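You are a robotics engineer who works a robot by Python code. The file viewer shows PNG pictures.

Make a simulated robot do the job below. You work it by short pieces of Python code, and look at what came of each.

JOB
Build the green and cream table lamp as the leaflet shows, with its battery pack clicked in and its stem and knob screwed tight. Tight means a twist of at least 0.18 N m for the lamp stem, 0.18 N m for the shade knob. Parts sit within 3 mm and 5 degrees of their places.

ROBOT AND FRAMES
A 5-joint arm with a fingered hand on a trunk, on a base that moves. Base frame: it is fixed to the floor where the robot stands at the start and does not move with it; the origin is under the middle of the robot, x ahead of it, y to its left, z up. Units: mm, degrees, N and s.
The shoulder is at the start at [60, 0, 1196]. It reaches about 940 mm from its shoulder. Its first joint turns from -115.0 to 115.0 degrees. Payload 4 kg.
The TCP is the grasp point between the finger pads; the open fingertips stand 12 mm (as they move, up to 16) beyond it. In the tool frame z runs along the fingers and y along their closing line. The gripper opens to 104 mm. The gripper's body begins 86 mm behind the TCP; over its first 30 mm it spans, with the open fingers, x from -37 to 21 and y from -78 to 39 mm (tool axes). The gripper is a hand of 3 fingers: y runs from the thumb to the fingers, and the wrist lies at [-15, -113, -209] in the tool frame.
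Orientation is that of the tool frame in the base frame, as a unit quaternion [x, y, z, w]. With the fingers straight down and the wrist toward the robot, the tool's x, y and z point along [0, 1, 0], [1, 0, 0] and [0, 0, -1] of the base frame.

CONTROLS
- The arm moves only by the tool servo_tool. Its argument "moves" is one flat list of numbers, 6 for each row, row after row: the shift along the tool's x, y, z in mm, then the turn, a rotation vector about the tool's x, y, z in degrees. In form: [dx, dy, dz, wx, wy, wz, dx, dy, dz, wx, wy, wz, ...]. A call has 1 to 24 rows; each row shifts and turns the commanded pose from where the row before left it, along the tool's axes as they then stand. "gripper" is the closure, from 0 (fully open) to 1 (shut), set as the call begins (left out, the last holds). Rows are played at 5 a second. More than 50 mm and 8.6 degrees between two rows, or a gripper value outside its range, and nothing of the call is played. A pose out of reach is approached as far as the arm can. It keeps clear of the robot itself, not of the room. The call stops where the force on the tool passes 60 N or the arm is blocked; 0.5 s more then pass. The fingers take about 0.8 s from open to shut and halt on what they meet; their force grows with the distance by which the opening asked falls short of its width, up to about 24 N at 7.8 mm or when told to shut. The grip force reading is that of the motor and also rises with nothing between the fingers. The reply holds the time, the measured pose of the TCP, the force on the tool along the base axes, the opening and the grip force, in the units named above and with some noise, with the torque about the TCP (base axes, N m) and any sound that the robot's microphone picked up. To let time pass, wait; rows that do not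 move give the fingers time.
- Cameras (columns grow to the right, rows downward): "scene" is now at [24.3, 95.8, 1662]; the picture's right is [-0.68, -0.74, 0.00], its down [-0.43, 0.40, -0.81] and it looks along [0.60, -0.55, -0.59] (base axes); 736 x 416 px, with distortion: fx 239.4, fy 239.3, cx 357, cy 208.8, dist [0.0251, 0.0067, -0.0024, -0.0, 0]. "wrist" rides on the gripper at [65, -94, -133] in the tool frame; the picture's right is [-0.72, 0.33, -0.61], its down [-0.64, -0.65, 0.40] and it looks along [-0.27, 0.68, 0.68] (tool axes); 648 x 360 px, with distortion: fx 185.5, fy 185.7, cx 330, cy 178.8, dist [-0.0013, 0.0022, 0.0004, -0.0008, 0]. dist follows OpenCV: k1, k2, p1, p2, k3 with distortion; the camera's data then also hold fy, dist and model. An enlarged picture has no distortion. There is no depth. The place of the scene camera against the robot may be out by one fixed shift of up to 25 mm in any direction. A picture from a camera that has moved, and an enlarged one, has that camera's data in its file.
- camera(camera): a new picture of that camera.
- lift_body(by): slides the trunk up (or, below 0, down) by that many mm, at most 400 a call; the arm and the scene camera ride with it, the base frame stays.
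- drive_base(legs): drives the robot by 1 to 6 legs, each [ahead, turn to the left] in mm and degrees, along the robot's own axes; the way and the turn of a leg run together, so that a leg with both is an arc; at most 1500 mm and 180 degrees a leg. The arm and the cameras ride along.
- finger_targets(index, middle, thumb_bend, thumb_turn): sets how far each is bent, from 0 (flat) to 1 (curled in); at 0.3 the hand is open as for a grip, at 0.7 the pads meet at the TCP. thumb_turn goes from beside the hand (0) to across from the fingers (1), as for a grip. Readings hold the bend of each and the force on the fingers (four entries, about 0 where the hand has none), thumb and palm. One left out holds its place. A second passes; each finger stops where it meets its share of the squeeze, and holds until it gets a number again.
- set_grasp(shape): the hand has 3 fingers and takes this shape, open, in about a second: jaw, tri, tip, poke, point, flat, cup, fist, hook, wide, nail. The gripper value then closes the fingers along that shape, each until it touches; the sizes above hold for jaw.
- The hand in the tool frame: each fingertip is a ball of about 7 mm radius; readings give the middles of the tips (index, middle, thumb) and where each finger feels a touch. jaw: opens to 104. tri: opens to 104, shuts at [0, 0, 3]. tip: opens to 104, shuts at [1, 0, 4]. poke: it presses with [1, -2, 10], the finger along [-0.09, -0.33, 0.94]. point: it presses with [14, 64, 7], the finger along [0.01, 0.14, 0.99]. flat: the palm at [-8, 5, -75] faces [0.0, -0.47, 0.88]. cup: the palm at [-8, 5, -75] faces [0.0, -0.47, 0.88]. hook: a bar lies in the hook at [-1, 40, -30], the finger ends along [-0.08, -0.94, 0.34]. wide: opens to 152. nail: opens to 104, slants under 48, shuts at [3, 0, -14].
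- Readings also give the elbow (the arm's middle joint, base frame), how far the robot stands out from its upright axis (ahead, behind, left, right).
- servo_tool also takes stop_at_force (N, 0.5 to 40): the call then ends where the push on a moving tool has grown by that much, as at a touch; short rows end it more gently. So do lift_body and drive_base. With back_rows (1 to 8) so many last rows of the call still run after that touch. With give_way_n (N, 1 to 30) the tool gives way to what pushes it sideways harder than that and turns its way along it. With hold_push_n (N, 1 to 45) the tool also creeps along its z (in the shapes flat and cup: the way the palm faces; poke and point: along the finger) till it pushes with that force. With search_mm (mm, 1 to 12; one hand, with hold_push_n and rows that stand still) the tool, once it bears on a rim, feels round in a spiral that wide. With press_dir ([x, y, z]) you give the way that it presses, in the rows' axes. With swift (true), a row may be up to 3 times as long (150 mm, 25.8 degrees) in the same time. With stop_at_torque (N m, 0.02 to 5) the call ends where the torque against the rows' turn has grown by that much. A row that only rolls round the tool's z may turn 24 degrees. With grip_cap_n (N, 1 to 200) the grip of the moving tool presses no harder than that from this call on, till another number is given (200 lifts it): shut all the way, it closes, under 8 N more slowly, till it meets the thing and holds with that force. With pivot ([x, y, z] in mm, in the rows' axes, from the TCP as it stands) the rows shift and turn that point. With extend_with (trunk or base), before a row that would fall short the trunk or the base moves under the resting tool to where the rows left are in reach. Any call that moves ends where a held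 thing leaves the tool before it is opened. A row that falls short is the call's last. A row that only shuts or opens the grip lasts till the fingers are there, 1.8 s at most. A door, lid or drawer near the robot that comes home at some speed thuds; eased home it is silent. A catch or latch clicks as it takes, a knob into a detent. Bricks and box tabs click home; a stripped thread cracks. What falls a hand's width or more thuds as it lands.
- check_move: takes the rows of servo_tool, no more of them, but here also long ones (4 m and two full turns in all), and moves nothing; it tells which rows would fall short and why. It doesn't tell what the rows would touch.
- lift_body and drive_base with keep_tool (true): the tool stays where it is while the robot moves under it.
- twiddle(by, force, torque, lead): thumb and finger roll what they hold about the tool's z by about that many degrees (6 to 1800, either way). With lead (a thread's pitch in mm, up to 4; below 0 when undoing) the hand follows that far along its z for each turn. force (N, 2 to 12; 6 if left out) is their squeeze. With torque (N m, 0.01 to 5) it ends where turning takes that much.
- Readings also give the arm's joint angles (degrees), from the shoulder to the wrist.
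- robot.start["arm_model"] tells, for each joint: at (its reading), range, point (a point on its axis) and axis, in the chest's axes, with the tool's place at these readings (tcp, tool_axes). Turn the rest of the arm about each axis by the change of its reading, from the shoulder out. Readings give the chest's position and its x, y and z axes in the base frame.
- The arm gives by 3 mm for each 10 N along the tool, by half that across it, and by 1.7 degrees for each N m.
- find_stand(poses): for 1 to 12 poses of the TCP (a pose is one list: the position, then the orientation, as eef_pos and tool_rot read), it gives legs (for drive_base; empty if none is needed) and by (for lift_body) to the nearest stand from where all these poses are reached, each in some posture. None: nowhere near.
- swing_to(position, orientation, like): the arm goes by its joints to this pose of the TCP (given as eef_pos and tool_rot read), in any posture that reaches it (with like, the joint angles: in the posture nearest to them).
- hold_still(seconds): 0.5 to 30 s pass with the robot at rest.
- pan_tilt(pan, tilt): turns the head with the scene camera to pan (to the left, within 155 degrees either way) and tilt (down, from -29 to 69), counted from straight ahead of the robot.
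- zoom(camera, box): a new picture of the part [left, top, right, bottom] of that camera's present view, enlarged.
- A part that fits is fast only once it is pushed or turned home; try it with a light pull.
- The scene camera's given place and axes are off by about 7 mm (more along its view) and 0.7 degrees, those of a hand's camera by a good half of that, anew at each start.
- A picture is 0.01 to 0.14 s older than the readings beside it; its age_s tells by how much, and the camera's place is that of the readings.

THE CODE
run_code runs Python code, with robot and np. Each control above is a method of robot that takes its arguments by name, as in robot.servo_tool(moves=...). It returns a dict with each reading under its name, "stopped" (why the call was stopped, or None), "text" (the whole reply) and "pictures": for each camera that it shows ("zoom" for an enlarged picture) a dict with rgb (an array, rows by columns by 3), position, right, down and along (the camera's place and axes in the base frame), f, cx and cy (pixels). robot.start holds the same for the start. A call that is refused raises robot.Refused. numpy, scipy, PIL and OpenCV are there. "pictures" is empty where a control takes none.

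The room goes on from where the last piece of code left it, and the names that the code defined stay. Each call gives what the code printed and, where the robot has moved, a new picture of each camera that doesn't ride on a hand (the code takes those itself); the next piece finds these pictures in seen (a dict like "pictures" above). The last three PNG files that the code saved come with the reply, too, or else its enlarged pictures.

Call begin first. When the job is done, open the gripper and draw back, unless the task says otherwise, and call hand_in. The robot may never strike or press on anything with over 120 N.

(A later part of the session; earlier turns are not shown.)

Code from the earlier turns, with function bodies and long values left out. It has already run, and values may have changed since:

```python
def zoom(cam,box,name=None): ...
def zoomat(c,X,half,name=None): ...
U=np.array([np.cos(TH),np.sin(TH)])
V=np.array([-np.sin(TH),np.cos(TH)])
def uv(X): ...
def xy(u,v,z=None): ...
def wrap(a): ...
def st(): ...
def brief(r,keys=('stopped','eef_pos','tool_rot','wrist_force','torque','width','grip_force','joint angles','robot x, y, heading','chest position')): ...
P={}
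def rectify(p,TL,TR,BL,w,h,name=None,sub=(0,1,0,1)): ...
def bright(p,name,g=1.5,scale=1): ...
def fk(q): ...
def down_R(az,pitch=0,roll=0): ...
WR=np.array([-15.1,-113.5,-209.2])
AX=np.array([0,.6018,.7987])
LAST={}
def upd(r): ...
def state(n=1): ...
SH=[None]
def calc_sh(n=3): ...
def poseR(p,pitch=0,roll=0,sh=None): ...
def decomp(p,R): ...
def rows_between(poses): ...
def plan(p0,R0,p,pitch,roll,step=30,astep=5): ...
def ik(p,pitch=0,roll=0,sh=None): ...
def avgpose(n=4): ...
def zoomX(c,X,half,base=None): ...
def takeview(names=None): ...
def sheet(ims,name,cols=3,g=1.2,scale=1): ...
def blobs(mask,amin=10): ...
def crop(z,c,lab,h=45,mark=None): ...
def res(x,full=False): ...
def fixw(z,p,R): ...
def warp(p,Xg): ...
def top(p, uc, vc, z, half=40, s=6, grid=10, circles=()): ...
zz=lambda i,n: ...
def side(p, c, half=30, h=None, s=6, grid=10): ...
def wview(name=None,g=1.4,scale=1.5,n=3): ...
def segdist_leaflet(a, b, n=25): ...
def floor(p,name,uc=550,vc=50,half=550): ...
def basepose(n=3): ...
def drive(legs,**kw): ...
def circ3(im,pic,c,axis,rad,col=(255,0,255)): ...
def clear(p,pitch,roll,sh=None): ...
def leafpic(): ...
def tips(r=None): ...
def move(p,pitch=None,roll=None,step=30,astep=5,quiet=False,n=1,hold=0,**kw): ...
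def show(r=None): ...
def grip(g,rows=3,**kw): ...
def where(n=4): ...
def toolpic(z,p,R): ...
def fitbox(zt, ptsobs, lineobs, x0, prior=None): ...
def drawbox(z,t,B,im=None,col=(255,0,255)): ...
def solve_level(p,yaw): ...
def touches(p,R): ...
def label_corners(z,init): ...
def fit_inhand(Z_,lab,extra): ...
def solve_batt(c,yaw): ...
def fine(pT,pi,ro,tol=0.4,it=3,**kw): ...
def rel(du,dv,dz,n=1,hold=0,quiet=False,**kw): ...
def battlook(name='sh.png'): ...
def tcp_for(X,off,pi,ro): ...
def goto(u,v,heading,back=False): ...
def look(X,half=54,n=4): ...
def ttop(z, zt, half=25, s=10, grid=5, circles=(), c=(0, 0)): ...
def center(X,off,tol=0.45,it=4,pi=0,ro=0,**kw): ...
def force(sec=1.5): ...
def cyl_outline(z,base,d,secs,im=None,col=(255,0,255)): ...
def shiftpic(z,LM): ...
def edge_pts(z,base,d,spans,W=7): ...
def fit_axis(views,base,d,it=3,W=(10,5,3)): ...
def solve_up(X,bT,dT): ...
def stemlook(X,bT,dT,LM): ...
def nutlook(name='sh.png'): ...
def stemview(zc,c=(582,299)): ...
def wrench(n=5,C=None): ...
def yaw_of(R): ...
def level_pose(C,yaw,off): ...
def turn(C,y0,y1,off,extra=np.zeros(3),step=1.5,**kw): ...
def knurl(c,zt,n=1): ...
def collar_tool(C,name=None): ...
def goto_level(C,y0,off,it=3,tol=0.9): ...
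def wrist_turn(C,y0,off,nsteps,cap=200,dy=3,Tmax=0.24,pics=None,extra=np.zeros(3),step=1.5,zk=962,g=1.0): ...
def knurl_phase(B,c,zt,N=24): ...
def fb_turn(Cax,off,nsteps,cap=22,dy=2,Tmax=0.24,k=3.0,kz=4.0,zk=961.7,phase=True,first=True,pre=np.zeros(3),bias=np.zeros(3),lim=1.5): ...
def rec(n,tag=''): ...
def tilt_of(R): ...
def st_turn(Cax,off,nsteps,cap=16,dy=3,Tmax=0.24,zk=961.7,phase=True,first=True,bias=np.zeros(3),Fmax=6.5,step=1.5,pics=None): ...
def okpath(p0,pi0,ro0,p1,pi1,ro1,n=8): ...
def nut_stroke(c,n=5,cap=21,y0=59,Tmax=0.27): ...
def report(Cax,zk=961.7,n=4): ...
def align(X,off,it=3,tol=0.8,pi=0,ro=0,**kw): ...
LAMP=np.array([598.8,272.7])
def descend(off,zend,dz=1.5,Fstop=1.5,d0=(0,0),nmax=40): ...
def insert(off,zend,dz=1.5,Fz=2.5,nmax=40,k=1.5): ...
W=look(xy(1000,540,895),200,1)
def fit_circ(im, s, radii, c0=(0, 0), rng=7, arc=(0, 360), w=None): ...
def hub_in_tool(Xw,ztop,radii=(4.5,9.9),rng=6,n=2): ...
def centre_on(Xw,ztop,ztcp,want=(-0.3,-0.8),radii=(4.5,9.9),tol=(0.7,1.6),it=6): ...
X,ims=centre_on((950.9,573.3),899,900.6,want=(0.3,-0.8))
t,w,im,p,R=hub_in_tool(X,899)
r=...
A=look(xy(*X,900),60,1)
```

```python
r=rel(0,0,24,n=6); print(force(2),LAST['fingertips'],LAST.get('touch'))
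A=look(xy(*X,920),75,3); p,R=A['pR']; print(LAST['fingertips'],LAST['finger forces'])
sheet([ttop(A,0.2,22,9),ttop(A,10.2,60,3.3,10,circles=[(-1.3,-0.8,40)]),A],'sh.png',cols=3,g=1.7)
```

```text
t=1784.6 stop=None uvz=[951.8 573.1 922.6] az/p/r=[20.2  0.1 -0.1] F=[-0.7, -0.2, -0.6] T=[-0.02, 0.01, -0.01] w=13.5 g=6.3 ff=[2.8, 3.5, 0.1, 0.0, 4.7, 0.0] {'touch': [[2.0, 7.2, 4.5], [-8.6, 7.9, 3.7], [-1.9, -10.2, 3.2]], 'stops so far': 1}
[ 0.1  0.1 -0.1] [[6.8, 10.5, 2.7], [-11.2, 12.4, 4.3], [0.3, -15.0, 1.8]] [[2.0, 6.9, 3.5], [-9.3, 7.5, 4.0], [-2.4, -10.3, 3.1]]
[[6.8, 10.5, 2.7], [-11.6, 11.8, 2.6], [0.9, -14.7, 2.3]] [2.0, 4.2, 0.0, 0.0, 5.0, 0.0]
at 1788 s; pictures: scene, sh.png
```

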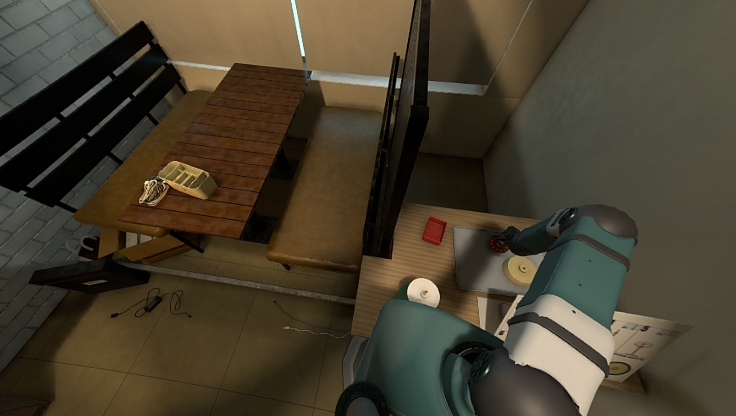

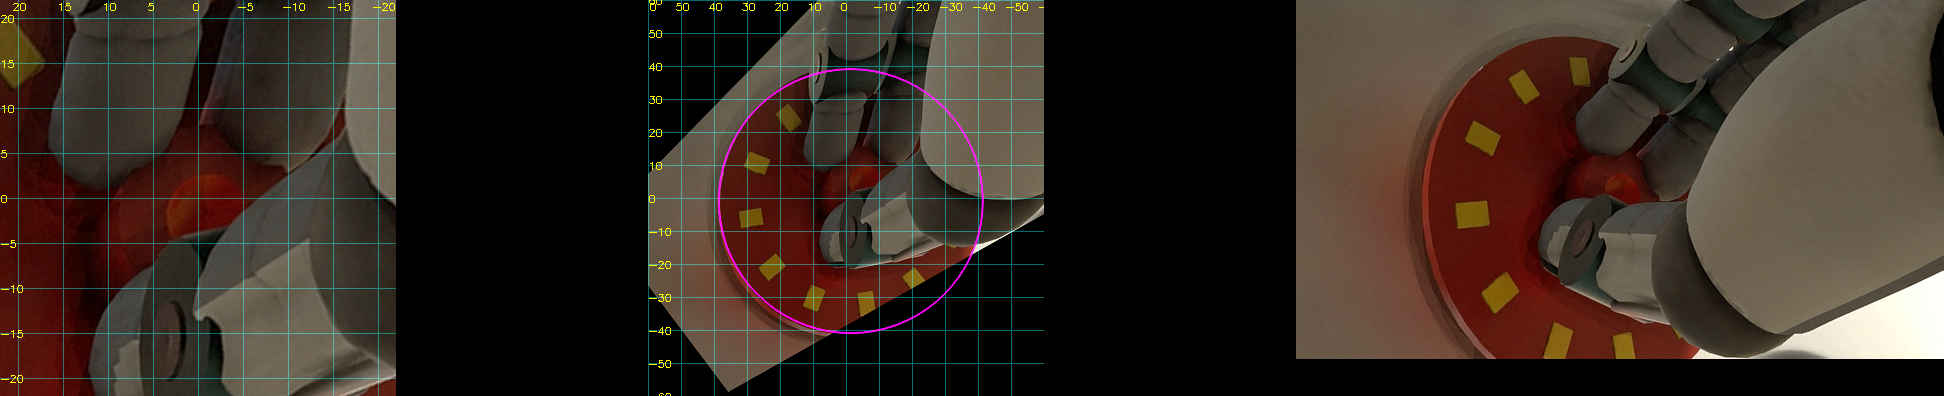

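```python
for k in range(4):
    r=upd(robot.hold_still(seconds=4)); print(r['fingertips'],r['finger forces'],r['width'])
A=look(xy(*X,920),54,1); sheet([ttop(A,0.2,22,9)],'sh.png',cols=1,g=1.9)
```

```text
[[6.8, 10.5, 2.7], [-11.3, 12.5, 3.7], [-0.4, -14.7, 3.2]] [2.4, 4.3, 0.0, 0.0, 5.1, 0.0] 13.8
[[6.5, 12.3, 2.8], [-11.3, 12.5, 3.7], [0.7, -14.8, 3.2]] [2.5, 3.8, 0.0, 0.0, 4.7, 0.0] 13.9
[[6.6, 12.2, 4.3], [-11.0, 11.8, 3.9], [0.7, -14.8, 3.2]] [2.1, 3.8, 0.0, 0.0, 4.4, 0.1] 13.8
[[6.0, 11.5, 2.7], [-11.0, 11.8, 3.9], [0.0, -14.0, 2.5]] [2.0, 4.8, 0.0, 0.0, 5.5, 0.0] 13.6
at 1805 s; pictures: scene, sh.png
```

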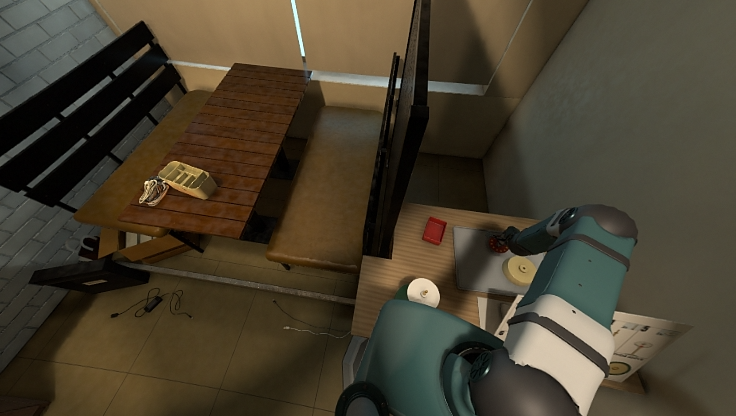

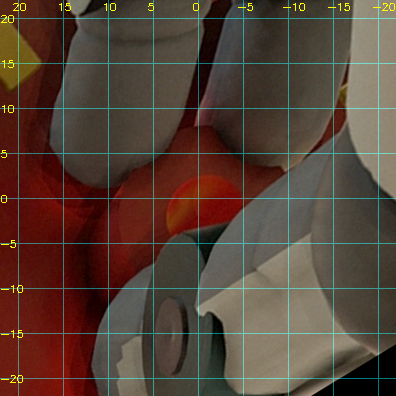

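```python
r=move(xy(935,575,1020),0,0,step=15,quiet=True); assert not r['stopped']
r=move(xy(712,482,1185),0,0,step=18); assert not r['stopped']
drive([[-110,0]]); drive([[-110,0]])
print(force(1),LAST['fingertips'],LAST.get('touch'))
move(xy(655,295,1160),0,0,step=10)
A=look(xy(*LAMP,1100),110,3); p,R=A['pR']; B=fixw(zoomX('wrist',xy(*LAMP,1120),54),p,R); H=fixw(zoomX('wrist',p,54),p,R)
sheet([A,top(B,*LAMP,1124.5,15,12,5),top(B,*LAMP,1088.6,20,9,5),ttop(H,0.2,20,9)],'sh.png',cols=2,g=1.3)
```

```text
t=1811.5 stop=None uvz=[ 713.   481.7 1186. ] az/p/r=[41.  -0.6  0.1] F=[-0.2, 0.6, -0.5] T=[0.03, 0.03, 0.02] w=14.0 g=6.8 ff=[1.8, 4.5, 0.0, 0.0, 4.7, 0.0] {'touch': [[1.9, 7.7, 4.8], [-8.2, 8.2, 3.9], [-1.6, -9.6, 3.8]], 'stops so far': 1}
drive None 1.8s [ 590.9  -94.5 1468.2] 74.2 sh [ 607.3  -36.8 1468.2] {'touch': [[2.1, 8.4, 4.5], [-9.5, 8.7, 3.5], [-1.7, -9.2, 3.5]], 'stops so far': 1}
drive None 1.6s [ 561.3 -200.8 1468.1] 74.2 sh [ 577.6 -143.1 1468.1] {'touch': [[2.8, 6.8, 4.4], [-9.3, 7.9, 4.0], [-2.2, -10.3, 3.6]], 'stops so far': 1}
[-0.1  0.1 -0.4] [[5.9, 11.5, 2.6], [-11.0, 11.8, 3.9], [-0.1, -15.3, 2.3]] [[2.1, 6.1, 3.8], [-9.1, 7.6, 5.4], [-1.9, -10.1, 4.0]]
t=1820.7 stop=None uvz=[ 653.7  295.6 1158.9] az/p/r=[41.7 -0.   0.3] F=[-0.5, 0.8, -0.7] T=[-0.01, -0.02, -0.04] w=13.5 g=6.4 ff=[1.3, 4.2, 0.0, 0.1, 4.4, 0.0] {'touch': [[2.2, 8.1, 4.8], [-9.1, 7.6, 4.1], [-1.4, -9.1, 5.2]], 'stops so far': 1}
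at 1822 s; pictures: scene, sh.png
```

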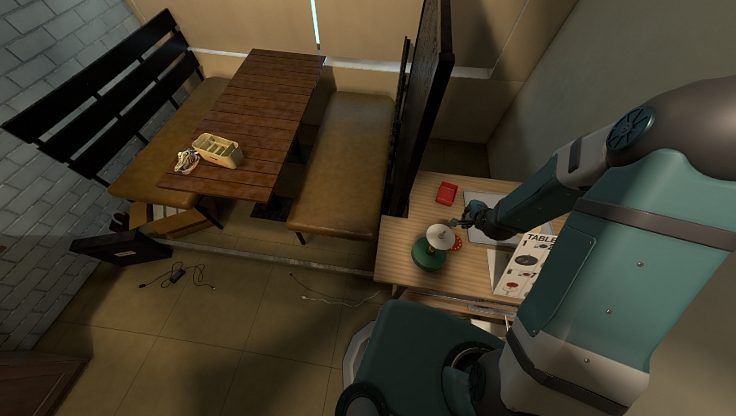

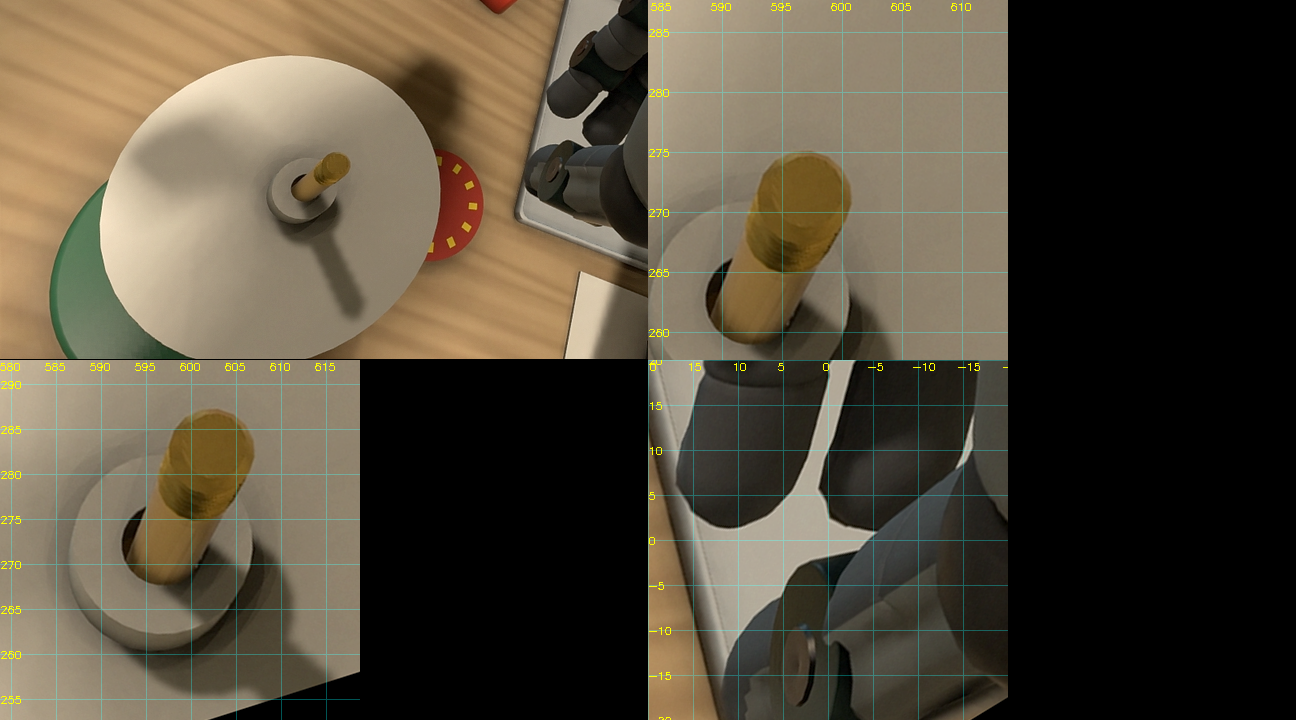

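```python
print(LAST['text'])
grip(0.62,2)
r=move(xy(715,300,1150),0,0,step=15); r=move(xy(735,300,1010),0,0,step=20,stop_at_force=3)
A=look(xy(680,300,890),90,3); p,R=A['pR']; S=zoomX('scene',xy(670,300,890),35)
sheet([A,top(A,690,305,897,70,3,10),S],'sh.png',cols=2,g=1.3)
```

```text
time: 1822.3
eef_pos: [701.5, -151.1, 1159.1]
tool_rot: [0.411, 0.912, 0.001, 0.0]
wrist_force: [0.3, 0.5, 0.4]
mean force: [0.04, 0.15, -0.31]
torque: [0.01, 0.03, 0.0]
width: 11.0
grip_force: 0.1
shape: jaw
bend: [0.66, 0.67, 0.65, 1.0]
finger forces: [0.1, 0.0, 0.1, 0.0, 0.0, 0.0]
fingertips: [[6.4, 12.0, 3.3], [-10.7, 12.3, 3.9], [0.7, -12.8, 2.9]]
joint angles: [-3.8, 37.9, 0.0, 132.8, 0.0, -27.8, 0.2]
elbow: [559.5, -299.9, 1712.5]
trunk travel left (down, up): [-981.0, 9.0]
robot x, y, heading: [333.8, -495.7, 37.7]
stands out: [557.0, 286.0, 326.0, 326.0]
chest position: [331.9, -495.2, 1468.1]
chest axes: [[0.7912, 0.6116, 0.0], [-0.6116, 0.7912, -0.0001], [0.0, 0.0001, 1.0]]
head pan, tilt: [24.9, 60.1]
stops so far: 1
t=1823.5 stop=None uvz=[ 653.8  295.8 1159.1] az/p/r=[41.8  0.1  0.3] F=[0.0, 0.7, 0.1] T=[-0.02, -0.01, 0.0] w=38.8 g=0.2 ff=[0.1, 0.0, 0.0, 0.1, 0.0, 0.0] {'mean force': [-0.31, -0.03, -0.22], 'stops so far': 1}
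t=1825.5 stop=None uvz=[ 716.2  301.3 1150.3] az/p/r=[34.3 -0.  -0.3] F=[-0.3, -0.4, -0.4] T=[-0.02, 0.02, 0.02] w=38.8 g=0.0 ff=[0.0, 0.0, 0.0, 0.1, 0.0, 0.1] {'stops so far': 1}
t=1832.2 stop=None uvz=[ 734.9  298.8 1010.8] az/p/r=[32.1 -0.  -0.2] F=[0.6, -0.1, -0.4] T=[0.01, 0.04, 0.03] w=38.8 g=0.0 ff=[0.1, 0.0, 0.1, 0.1, 0.1, 0.1] {'stops so far': 1}
at 1834 s; pictures: scene, sh.png
```

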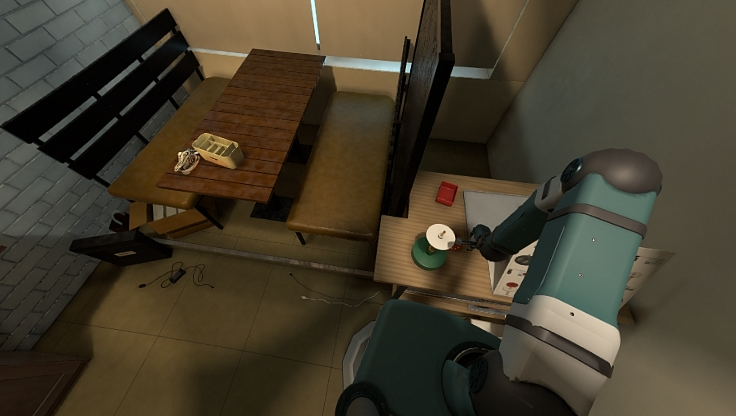

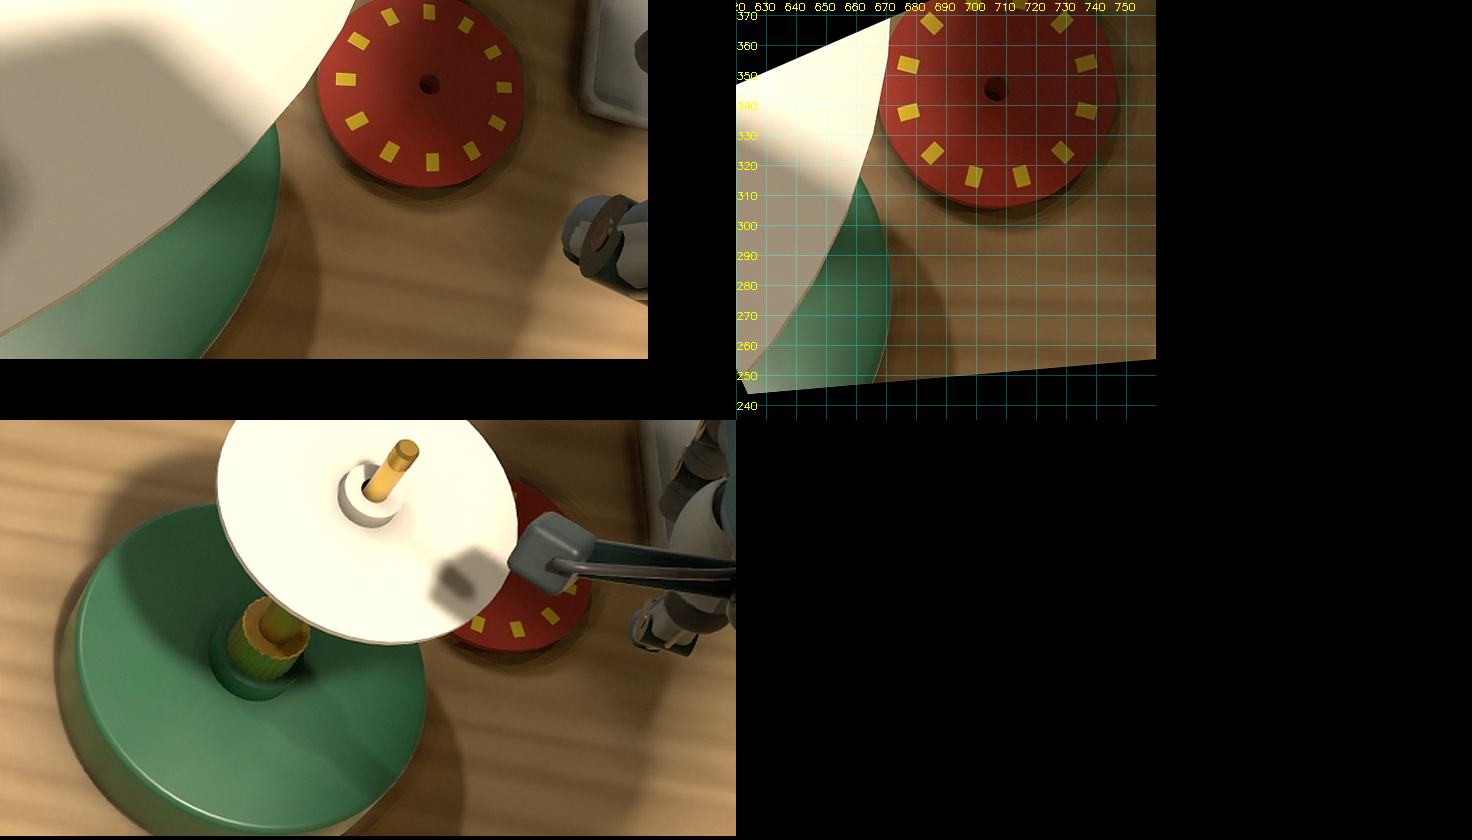

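```python
print({k:uv(v).tolist() for k,v in P.items()})
am=robot.start['arm_model']; print(am if not isinstance(am,dict) else {k:(v if k!='joints' else [(j['at'],j['range']) for j in v]) for k,v in am.items()})
r=move(xy(760,380,1120),0,0,step=20)
W=look(xy(720,420,890),330,2); W0=robot.camera(camera='wrist')['pictures']['wrist']; W0=fixw(W0,*W['pR'])
sheet([top(W0,760,430,885,260,1.5,50),W0],'sh.png',cols=2,g=1.4)
import os; print([f for f in os.listdir('.') if not f[0].isdigit()])
```

```text
{'white': [837.5331639551706, 579.2519286211096, 897.8588310161236], 'green': [857.5999999999999, 445.2999999999999, 939.5], 'red': [948.6528274574929, 581.4127707451761, 899.0052556349926], 'tabNR': [385.46599039405436, 127.38654114400673, 871.3828965043214], 'tabNL': [386.13065869503356, 437.33526943702344, 878.5350306210946], 'notch': [507.5332871667494, 445.18513947916335, 877.9152305657667], 'tray': [783.7186513172749, 360.23012664816554, 888.7805627493431], 'lBL': [855.3483617083244, 150.8543413018959, 885.7859425603157], 'lback': [854.7302258873502, 341.4498779661585, 883.0789996883244], 'lTL': [872.6045897645911, 302.08598228521186, 1113.7206053389411], 'lTR': [1265.5193074017475, 297.34566846783497, 1146.4289423052842], 'lBR': [1278.339255175481, 143.17186043857714, 887.183300386843], 'stemtop': [1099.4999999999998, 593.5999999999999, 1072.5], 'stud': [579.2999999999998, 289.99999999999994, 948.3], 'knob': [1032.6506212034456, 571.8053967182799, 902.3904139753597], 'cream': [1024.2266740104355, 473.86552912488844, 933.0], 'collar': [1100.17231828264, 593.3937088186459, 1024.0995534766043], 'batt': [442.2, 207.29999999999998, 902.7], 'padA': [563.2676267146758, 255.59978323554955, 895.6866026295759], 'padB': [595.4779172374695, 255.42899231408552, 896.0213856211885], 'boss':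 [578.9640801715515, 288.6790099098398, 921.7214329898907], 'nuttop': [1098.3963300911023, 591.7198787853657, 909.8249508751455]}
{'at': [68.1, -17.24, 0.0, 132.77, -0.01, 27.47, 0.54], 'range': [[-112.0, 112.0], [-18.0, 155.0], [0.0, 0.0], [2.0, 147.0], [0.0, 0.0], [-115.0, 115.0], [-172.0, 172.0]], 'point': [[60.0, 0.0, -99.9], [60.0, 0.0, 0.1], [48.8, 27.9, 97.3], [35.8, 60.2, 335.3], [80.0, -49.8, 320.1], [161.2, -251.7, 216.1], [176.9, -290.8, 160.2]], 'axis': [[0.0, 0.0, -1.0], [0.9278, 0.3731, 0.0], [0.0, 0.0, 0.0], [0.9278, 0.3731, 0.0], [0.0, 0.0, 0.0], [0.9278, 0.3731, 0.0], [0.2245, -0.5583, -0.7987]], 'slides': [False, False, False, False, False, False, False], 'tcp': [217.9, -351.3, 7.0], 'tool_axes': [[0.9306, 0.366, 0.0057], [0.366, -0.9306, -0.0001], [0.0053, 0.0022, -1.0]]}
t=1836.1 stop=None uvz=[ 760.1  378.9 1118.4] az/p/r=[32.7 -0.1  0.4] F=[0.0, 0.4, -0.1] T=[-0.02, 0.0, -0.01] w=38.8 g=0.1 ff=[0.0, 0.0, 0.0, 0.0, 0.1, 0.0] {'stops so far': 1}
Traceback (most recent call last):
  File "code159", line 4, in <module>
    W=look(xy(720,420,890),330,2); W0=robot.camera(camera='wrist')['pictures']['wrist']; W0=fixw(W0,*W['pR'])
  File "code57", line 3, in look
    p,R=state(n); z=zoomX('wrist',X,half); z=fixw(z,p,R); z['pR']=(p,R); return z
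                    ~~~~~^^^^^^^^^^^^^^^^
  File "code17", line 14, in zoomX
    return zoom(c,[u-hw,v-hh,u+hw,v+hh])
  File "code3", line 25, in zoom
    p=robot.zoom(camera=cam,box=[float(b) for b in box])['pictures']['zoom']
      ~~~~~~~~~~^^^^^^^^^^^^^^^^^^^^^^^^^^^^^^^^^^^^^^^^
Refused: -12.0 is not a number from 0 to 648
at 1837 s; pictures: scene
```

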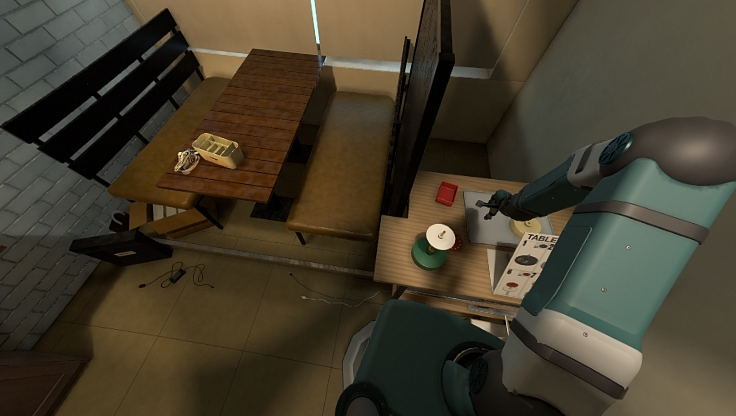

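```python
import os; print([f for f in os.listdir('.') if not f[0].isdigit()])
p,R=state(2); W0=fixw(robot.camera(camera='wrist')['pictures']['wrist'],p,R)
S0=robot.camera(camera='scene')['pictures']['scene']
sheet([top(W0,740,430,885,260,1.5,50),top(S0,740,430,885,260,1.5,50)],'sh.png',cols=2,g=1.4)
```

```text
['s45.png', 's-90.png', 'now.json', '.link', 's0.png', 'w2.png', 't.png', '.new', 'a.png', '.mark', 's.png', 'w.png', 'sh3.png', 'lr.png', '.shown', 's2.png', 'z1.png', 's1.png', 'o1.png', 'l.png', 'z.png', 'sh.png', 's_a.png', 'printed.txt', 'o2.png', 'pics', 'z2.png', 'w1.png', 'sh2.png', 'b.png']
at 1838 s; pictures: scene, sh.png
```

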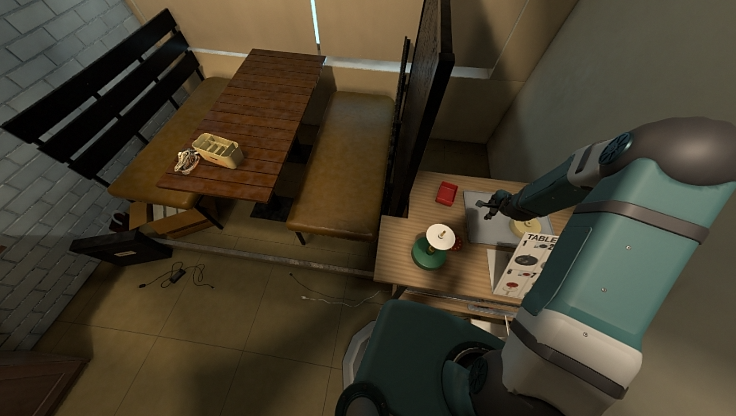

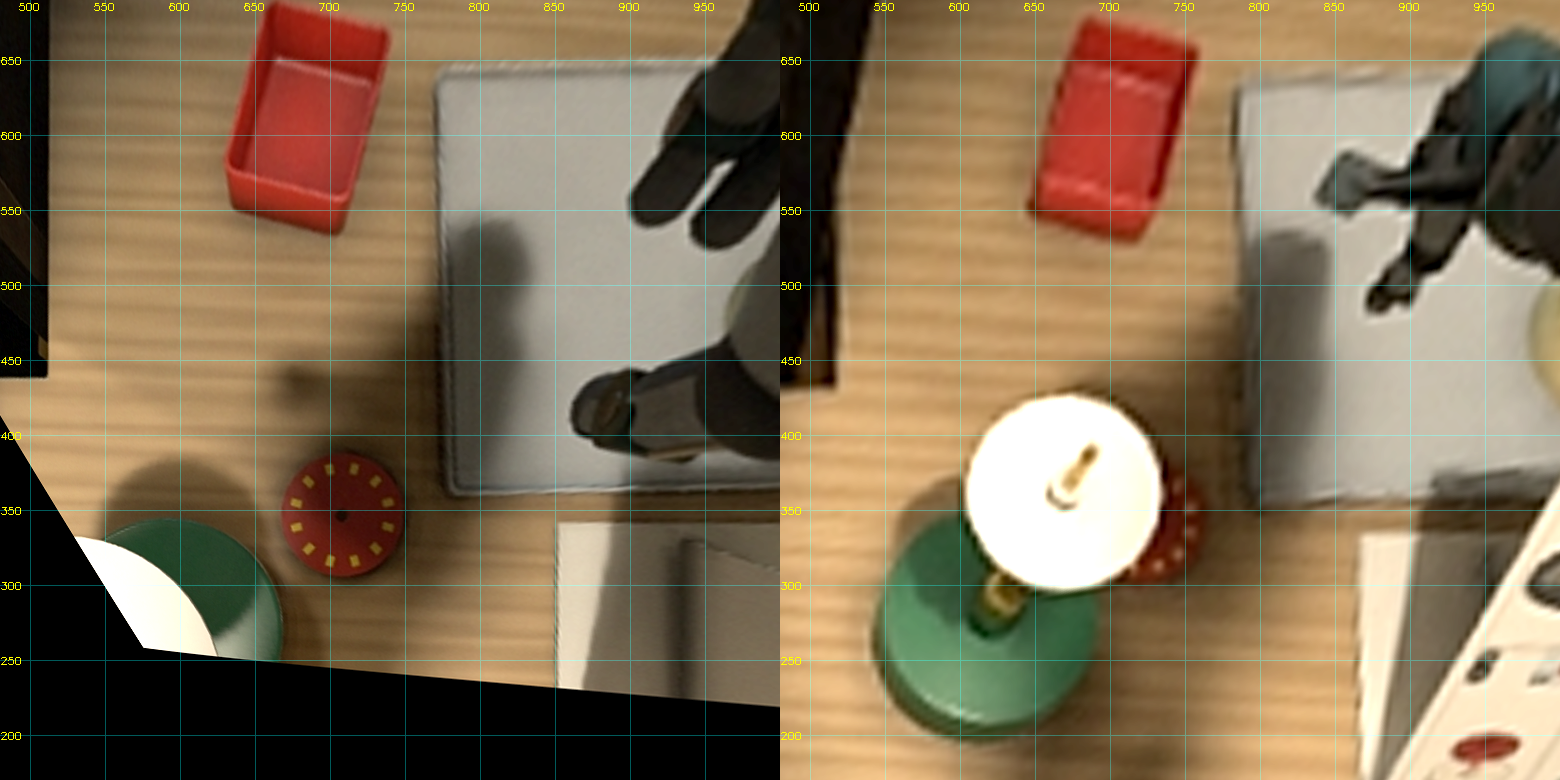

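```python
from PIL import Image
for f in ['lr.png','l.png']:
    im=Image.open(f); print(f,im.size); im.save('again_'+f)
```

```text
lr.png (1200, 800)
l.png (736, 416)
at 1838 s; pictures: again_lr.png, again_l.png
```

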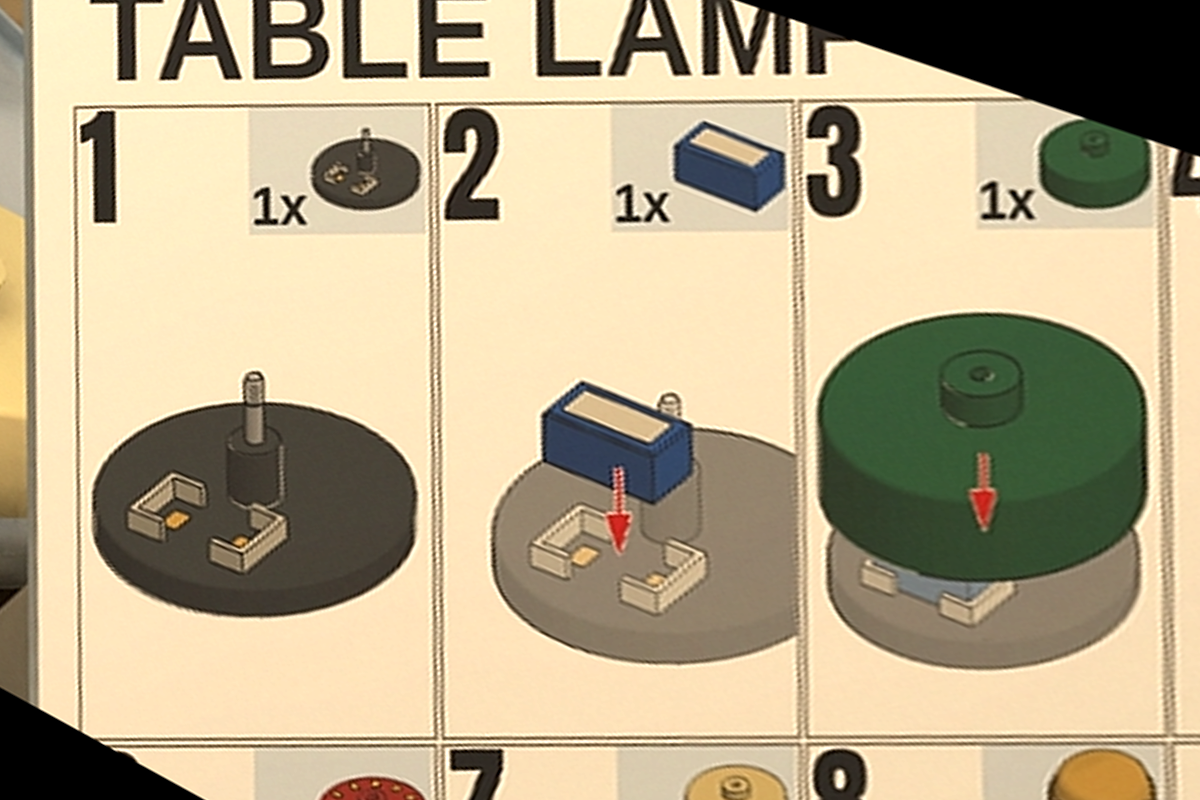

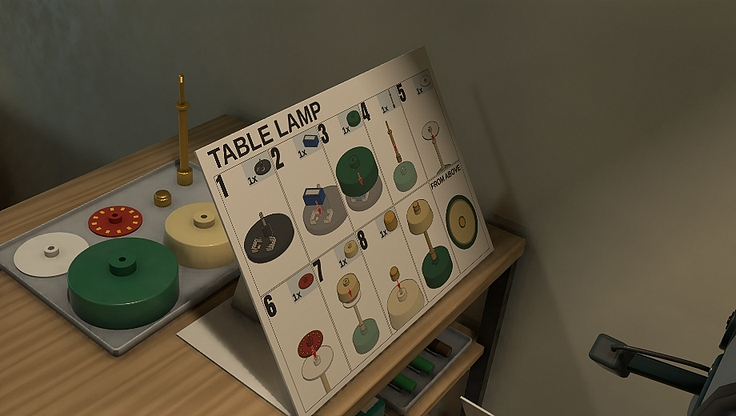

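```python
z=zoom('scene',[455,250,578,319]); sheet([z],'sh.png',cols=1,g=1.1,scale=2)
```

```text
at 1838 s; pictures: sh.png
```

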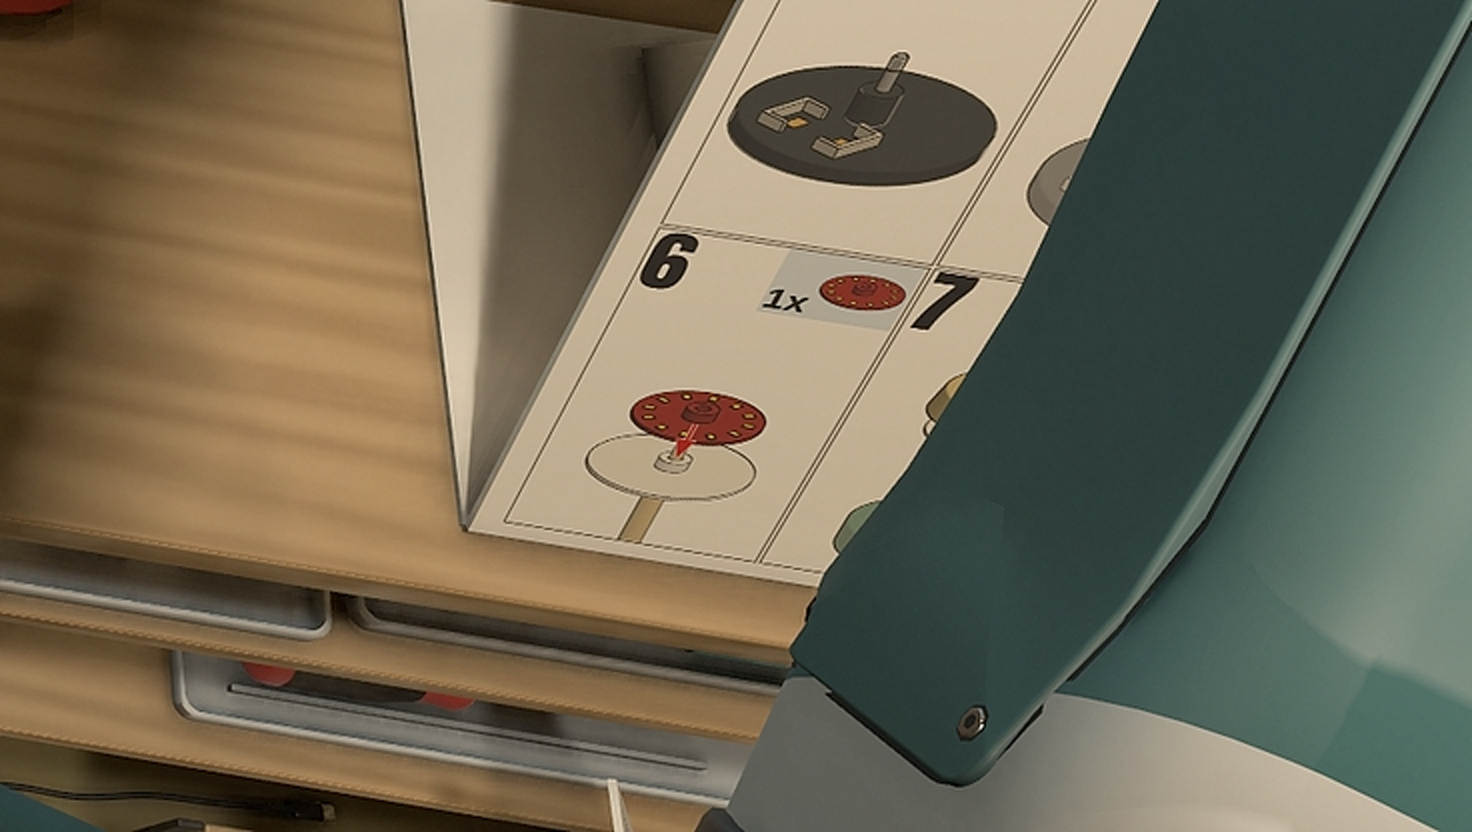

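```python
def hand_spheres(open_y=10,fing=True):
    S_=[]
    if fing:
        for x in (6,-11):
            S_+=[((x,open_y,3.5),7.5),((x,open_y+5,-15),9),((x,(open_y+5+40)/2+6,-40),10),((x,40,-65),12)]
        S_+=[((0,-open_y,3),8),((0,-open_y-6,-18),11),((0,-(open_y+6+45)/2-4,-42),16),((0,-42,-70),20)]
    for y in (-50,-25,0,18):
        for z in (-95,-120): S_.append(((-6,y,z),30))
    for t,rr in ((130,40),(100,42),(70,44),(35,46),(0,50)): S_.append((tuple(WR+AX*t),rr))
    S_+=[((69,-102,-141),25),((45,-95,-152),14),((25,-88,-160),14)]
    return S_
def cyl_d(q,c,r,z0,z1):
    dr=np.hypot(q[0]-c[0],q[1]-c[1])-r; dz=max(z0-q[2],q[2]-z1)
    return np.hypot(max(dr,0),max(dz,0))+min(max(dr,dz),0)
def box_d(q,lo,hi):
    d=np.maximum(np.array(lo)-q,q-np.array(hi)); return np.linalg.norm(np.maximum(d,0))+min(d.max(),0)
OBST={'cover':lambda q:cyl_d(q,LAMP,75,880,930),'stem':lambda q:cyl_d(q,LAMP,13,880,1126),'white':lambda q:cyl_d(q,LAMP,51,1074,1090),
      'bin':lambda q:box_d(q,(625,530,880),(745,680,935)),'shade':lambda q:cyl_d(q,(1020,474),60,880,935),'part':lambda q:box_d(q,(300,440,800),(512,1200,1900)),'knob':lambda q:cyl_d(q,(1032,572),14,880,904)}
def hclear(p,pi,ro,open_y=10,sh=None,fing=True,skip=()):
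    sh=SH[0] if sh is None else sh; s=ik(p,pi,ro,sh)
    if s is None: return None
    R=s['R']; pts=[(p+R@np.array(c),r_) for c,r_ in hand_spheres(open_y,fing)]+[(s['w']+(s['e']-s['w'])*t,48+10*t) for t in np.linspace(0.1,1,10)]
    out={}
    for nm,f in OBST.items():
        if nm in skip: continue
        out[nm]=round(min(f(np.array([c@U[:3] if len(U)==3 else c[:2]@U,c@V[:3] if len(V)==3 else c[:2]@V,c[2]]))-r_ for c,r_ in pts))
    out['floor']=round(min(c[2]-r_ for c,r_ in pts[(12 if fing else 0):])-885)
    out['q']=s['q'].round().tolist(); out['ok']=s['ok']
    return out
for pi,ro in [(0,0),(-15,15),(-25,0),(-25,20),(-20,30),(-30,20),(-10,40)]:
    print(pi,ro,hclear(xy(707,345.5,907),pi,ro,fing=False),hclear(xy(707,345.5,960),pi,ro,fing=False)['white'])
shI=xy(607,-37,1410)
for X_ in [(715,430),(715,445)]:
    print(X_,hclear(xy(*X_,895),0,0,56,sh=shI),hclear(xy(*X_,950),0,0,56,sh=shI)['white'])
```

```text
0 0 {'cover': 47, 'stem': -24, 'white': -3, 'bin': 152, 'shade': 241, 'part': 174, 'knob': 347, 'floor': 87, 'q': [84.0, 94.0, -35.0], 'ok': np.True_} -14
-15 15 {'cover': 62, 'stem': 21, 'white': -17, 'bin': 136, 'shade': 212, 'part': 142, 'knob': 318, 'floor': 78, 'q': [82.0, 87.0, -11.0], 'ok': np.True_} 15
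-25 0 {'cover': 71, 'stem': 31, 'white': -7, 'bin': 111, 'shade': 216, 'part': 135, 'knob': 314, 'floor': 70, 'q': [84.0, 78.0, 7.0], 'ok': np.True_} 20
-25 20 {'cover': 71, 'stem': 56, 'white': 18, 'bin': 124, 'shade': 195, 'part': 131, 'knob': 300, 'floor': 69, 'q': [83.0, 79.0, 5.0], 'ok': np.True_} 38
-20 30 {'cover': 66, 'stem': 53, 'white': 15, 'bin': 140, 'shade': 196, 'part': 138, 'knob': 305, 'floor': 71, 'q': [82.0, 85.0, -4.0], 'ok': np.True_} 37
-30 20 {'cover': 75, 'stem': 71, 'white': 33, 'bin': 117, 'shade': 189, 'part': 128, 'knob': 292, 'floor': 64, 'q': [85.0, 74.0, 14.0], 'ok': np.True_} 49
-10 40 {'cover': 55, 'stem': 34, 'white': -4, 'bin': 164, 'shade': 206, 'part': 151, 'knob': 321, 'floor': 73, 'q': [83.0, 92.0, -21.0], 'ok': np.True_} 26
(715, 430) {'cover': 53, 'stem': 42, 'white': 11, 'bin': 30, 'shade': 210, 'part': 118, 'knob': 280, 'floor': 75, 'q': [75.0, 106.0, -39.0], 'ok': np.True_} 4
(715, 445) {'cover': 64, 'stem': 54, 'white': 19, 'bin': 15, 'shade': 211, 'part': 110, 'knob': 277, 'floor': 75, 'q': [76.0, 104.0, -36.0], 'ok': np.True_} 18
at 1838 s; pictures: none, as the robot has not moved
```

```python
r=upd(robot.set_grasp(shape='poke')); print(r['fingertips'],r['bend'])
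pi,ro=-30,20
tipoff=np.array(r['fingertips'][0]); print(tipoff)
p,R=state(1); _,pi0,ro0=decomp(p,R)
p1=xy(740,380,1060); p2=tcp_for(xy(707,345.5,935),tipoff,pi,ro)
for s in np.linspace(0,1,4): print(hclear(p+(p1-p)*s,pi*s,ro*s,fing=False))
for s in np.linspace(0,1,4): print(hclear(p1+(p2-p1)*s,pi,ro,fing=False))
r=move(p1,pi,ro,step=12,astep=5); assert not r['stopped']
r=move(p2,pi,ro,step=15,stop_at_force=3); assert not r['stopped']
A=look(xy(707,345.5,900),80,3); p,R=A['pR']; print(uv(p+R@tipoff))
im=top(A,707,345.5,897,50,4.5,10); a,b=fit_circ(top(A,707,345.5,897,50,4.5,0),4.5,(4.5,39.7),rng=6); print(707+a,345.5+b)
sheet([A,im,zoomX('scene',xy(680,330,980),60)],'sh.png',cols=3,g=1.4,scale=0.85)
```

```text
[[2.0, 4.1, 4.3], [-9.3, -3.3, -41.6], [13.0, 1.9, -38.2]] [0.67, 0.89, 1.0, 0.9]
[2.  4.1 4.3]
{'cover': 266, 'stem': 120, 'white': 135, 'bin': 281, 'shade': 313, 'part': 173, 'knob': 402, 'floor': 298, 'q': [51.0, 110.0, -18.0], 'ok': np.True_}
{'cover': 256, 'stem': 131, 'white': 130, 'bin': 255, 'shade': 288, 'part': 159, 'knob': 376, 'floor': 274, 'q': [55.0, 102.0, -4.0], 'ok': np.True_}
{'cover': 244, 'stem': 143, 'white': 127, 'bin': 227, 'shade': 262, 'part': 150, 'knob': 350, 'floor': 247, 'q': [59.0, 93.0, 11.0], 'ok': np.True_}
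{'cover': 229, 'stem': 147, 'white': 124, 'bin': 199, 'shade': 236, 'part': 148, 'knob': 325, 'floor': 217, 'q': [65.0, 82.0, 26.0], 'ok': np.True_}
{'cover': 229, 'stem': 147, 'white': 124, 'bin': 199, 'shade': 236, 'part': 148, 'knob': 325, 'floor': 217, 'q': [65.0, 82.0, 26.0], 'ok': np.True_}
{'cover': 187, 'stem': 121, 'white': 94, 'bin': 170, 'shade': 218, 'part': 141, 'knob': 314, 'floor': 178, 'q': [69.0, 82.0, 21.0], 'ok': np.True_}
{'cover': 145, 'stem': 90, 'white': 73, 'bin': 147, 'shade': 207, 'part': 134, 'knob': 308, 'floor': 138, 'q': [74.0, 82.0, 17.0], 'ok': np.True_}
{'cover': 104, 'stem': 70, 'white': 38, 'bin': 133, 'shade': 201, 'part': 130, 'knob': 304, 'floor': 98, 'q': [79.0, 80.0, 14.0], 'ok': np.True_}
t=1842.9 stop=None uvz=[ 740.7  381.5 1061.3] az/p/r=[ 33.6 -29.9  19.8] F=[-0.8, -0.2, 1.0] T=[0.0, 0.0, -0.03] w=0.2 g=0.2 ff=[0.0, 0.0, 0.0, 0.1, 0.0, 0.1] {'stops so far': 1}
t=1849.1 stop=None uvz=[706.1 341.9 941.2] az/p/r=[ 35.6 -29.9  20.4] F=[-0.4, -0.1, 0.6] T=[0.02, 0.03, 0.01] w=0.2 g=0.1 ff=[0.0, 0.0, 0.1, 0.1, 0.0, 0.0] {'stops so far': 1}
[705.4 344.6 935.7]
706.25 348.25
at 1851 s; pictures: scene, sh.png
```

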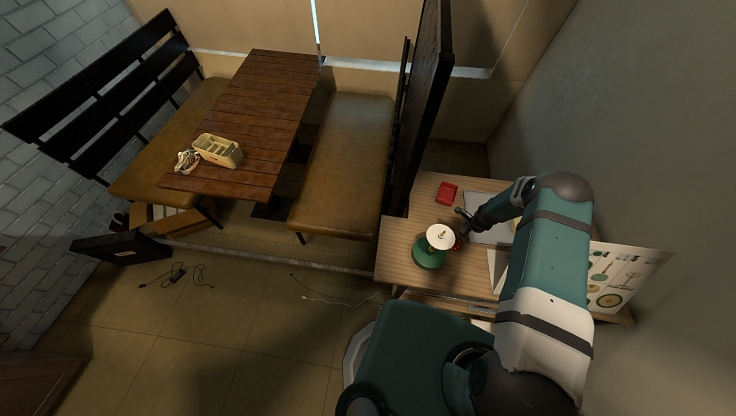

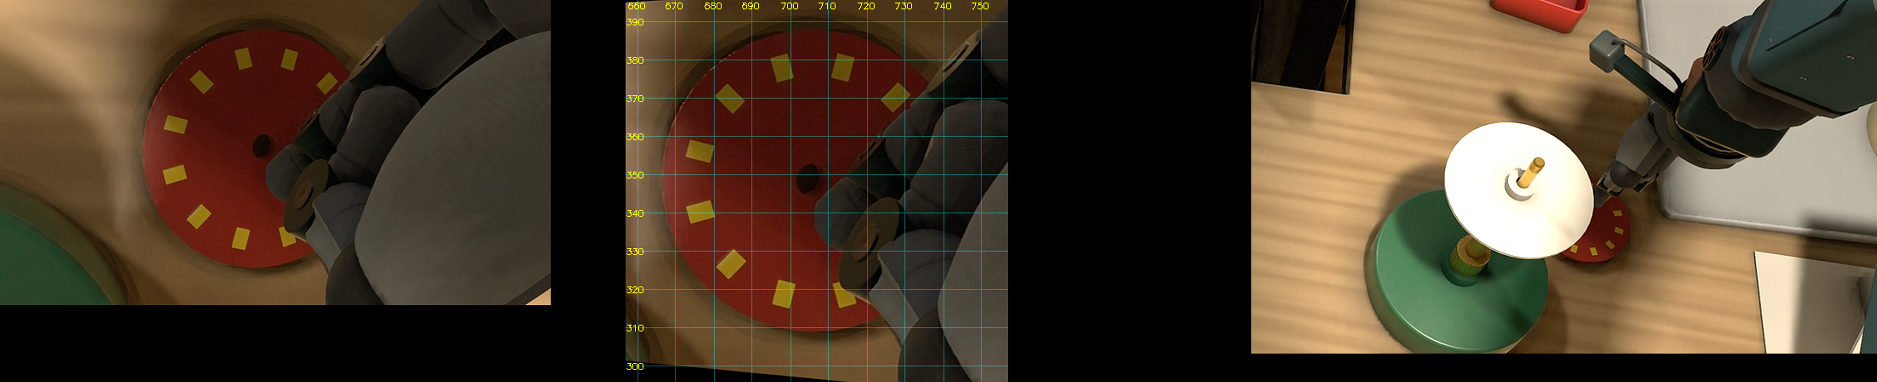

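```python
r=move(tcp_for(xy(706.3,348.0,908),tipoff,pi,ro),pi,ro,step=8,stop_at_force=3)
align(xy(706.3,348.0,906),tipoff,pi=pi,ro=ro,tol=1.2,it=2)
for k in range(8):
    r=rel(0,0,-1.2,n=1,quiet=True); F=force(0.5); print(tips()[0],F,LAST['finger forces'],LAST.get('touch'))
    if F[2]>1.5: break
z0=LAST['eef_pos'][2]
for k in range(5):
    dz=np.clip((F[2]-2.2)/3,-1,1)
    r=rel(2.6,19.5,dz,n=4,quiet=True); F=force(0.5); print(r['stopped'],tips()[0],F,LAST['finger forces'][0])
    if np.linalg.norm(F)>8 or F[2]<0.3: break
A=look(xy(*tips()[0][:2],900),80,1); c=tips()[0]; sheet([A,top(A,c[0],c[1],897,50,4.5,10)],'sh.png',cols=2,g=1.5)
```

```text
t=1852.8 stop=None uvz=[706.9 345.6 911.6] az/p/r=[ 35.7 -30.   20. ] F=[0.0, 0.1, -0.7] T=[-0.01, 0.0, 0.01] w=0.2 g=0.0 ff=[0.0, 0.0, 0.1, 0.0, 0.0, 0.0] {'stops so far': 1}
at [706.1 348.  906. ] [ 35.7 -30.   20. ]
[707.5 347.  909.3] [ 0.1  0.1 -0.4] [0.1, 0.0, 0.0, 0.0, 0.0, 0.1] None
[706.1 346.1 909.4] [ 0.2 -0.2  0.1] [0.1, 0.0, 0.0, 0.0, 0.0, 0.1] None
[705.5 346.  906.4] [-0.1 -0.3  0.1] [0.0, 0.0, 0.0, 0.0, 0.0, 0.0] None
[705.7 345.9 905.8] [0.  0.1 0.1] [0.0, 0.0, 0.0, 0.0, 0.1, 0.0] None
[705.5 345.1 904.4] [0.4 0.4 0.2] [0.1, 0.0, 0.0, 0.0, 0.0, 0.1] None
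[704.8 345.7 902.7] [-0.2  0.1 -0.1] [0.0, 0.1, 0.0, 0.0, 0.1, 0.1] None
[705.9 346.4 901.7] [0.  0.1 0.3] [0.0, 0.0, 0.0, 0.0, 0.1, 0.0] None
[705.1 346.1 901.5] [ 0.3 -0.1  0.1] [0.1, 0.0, 0.1, 0.0, 0.1, 0.0] None
None [708.4 365.9 900.5] [ 0.  -0.5  0. ] 0.1
at 1871 s; pictures: scene, sh.png
```

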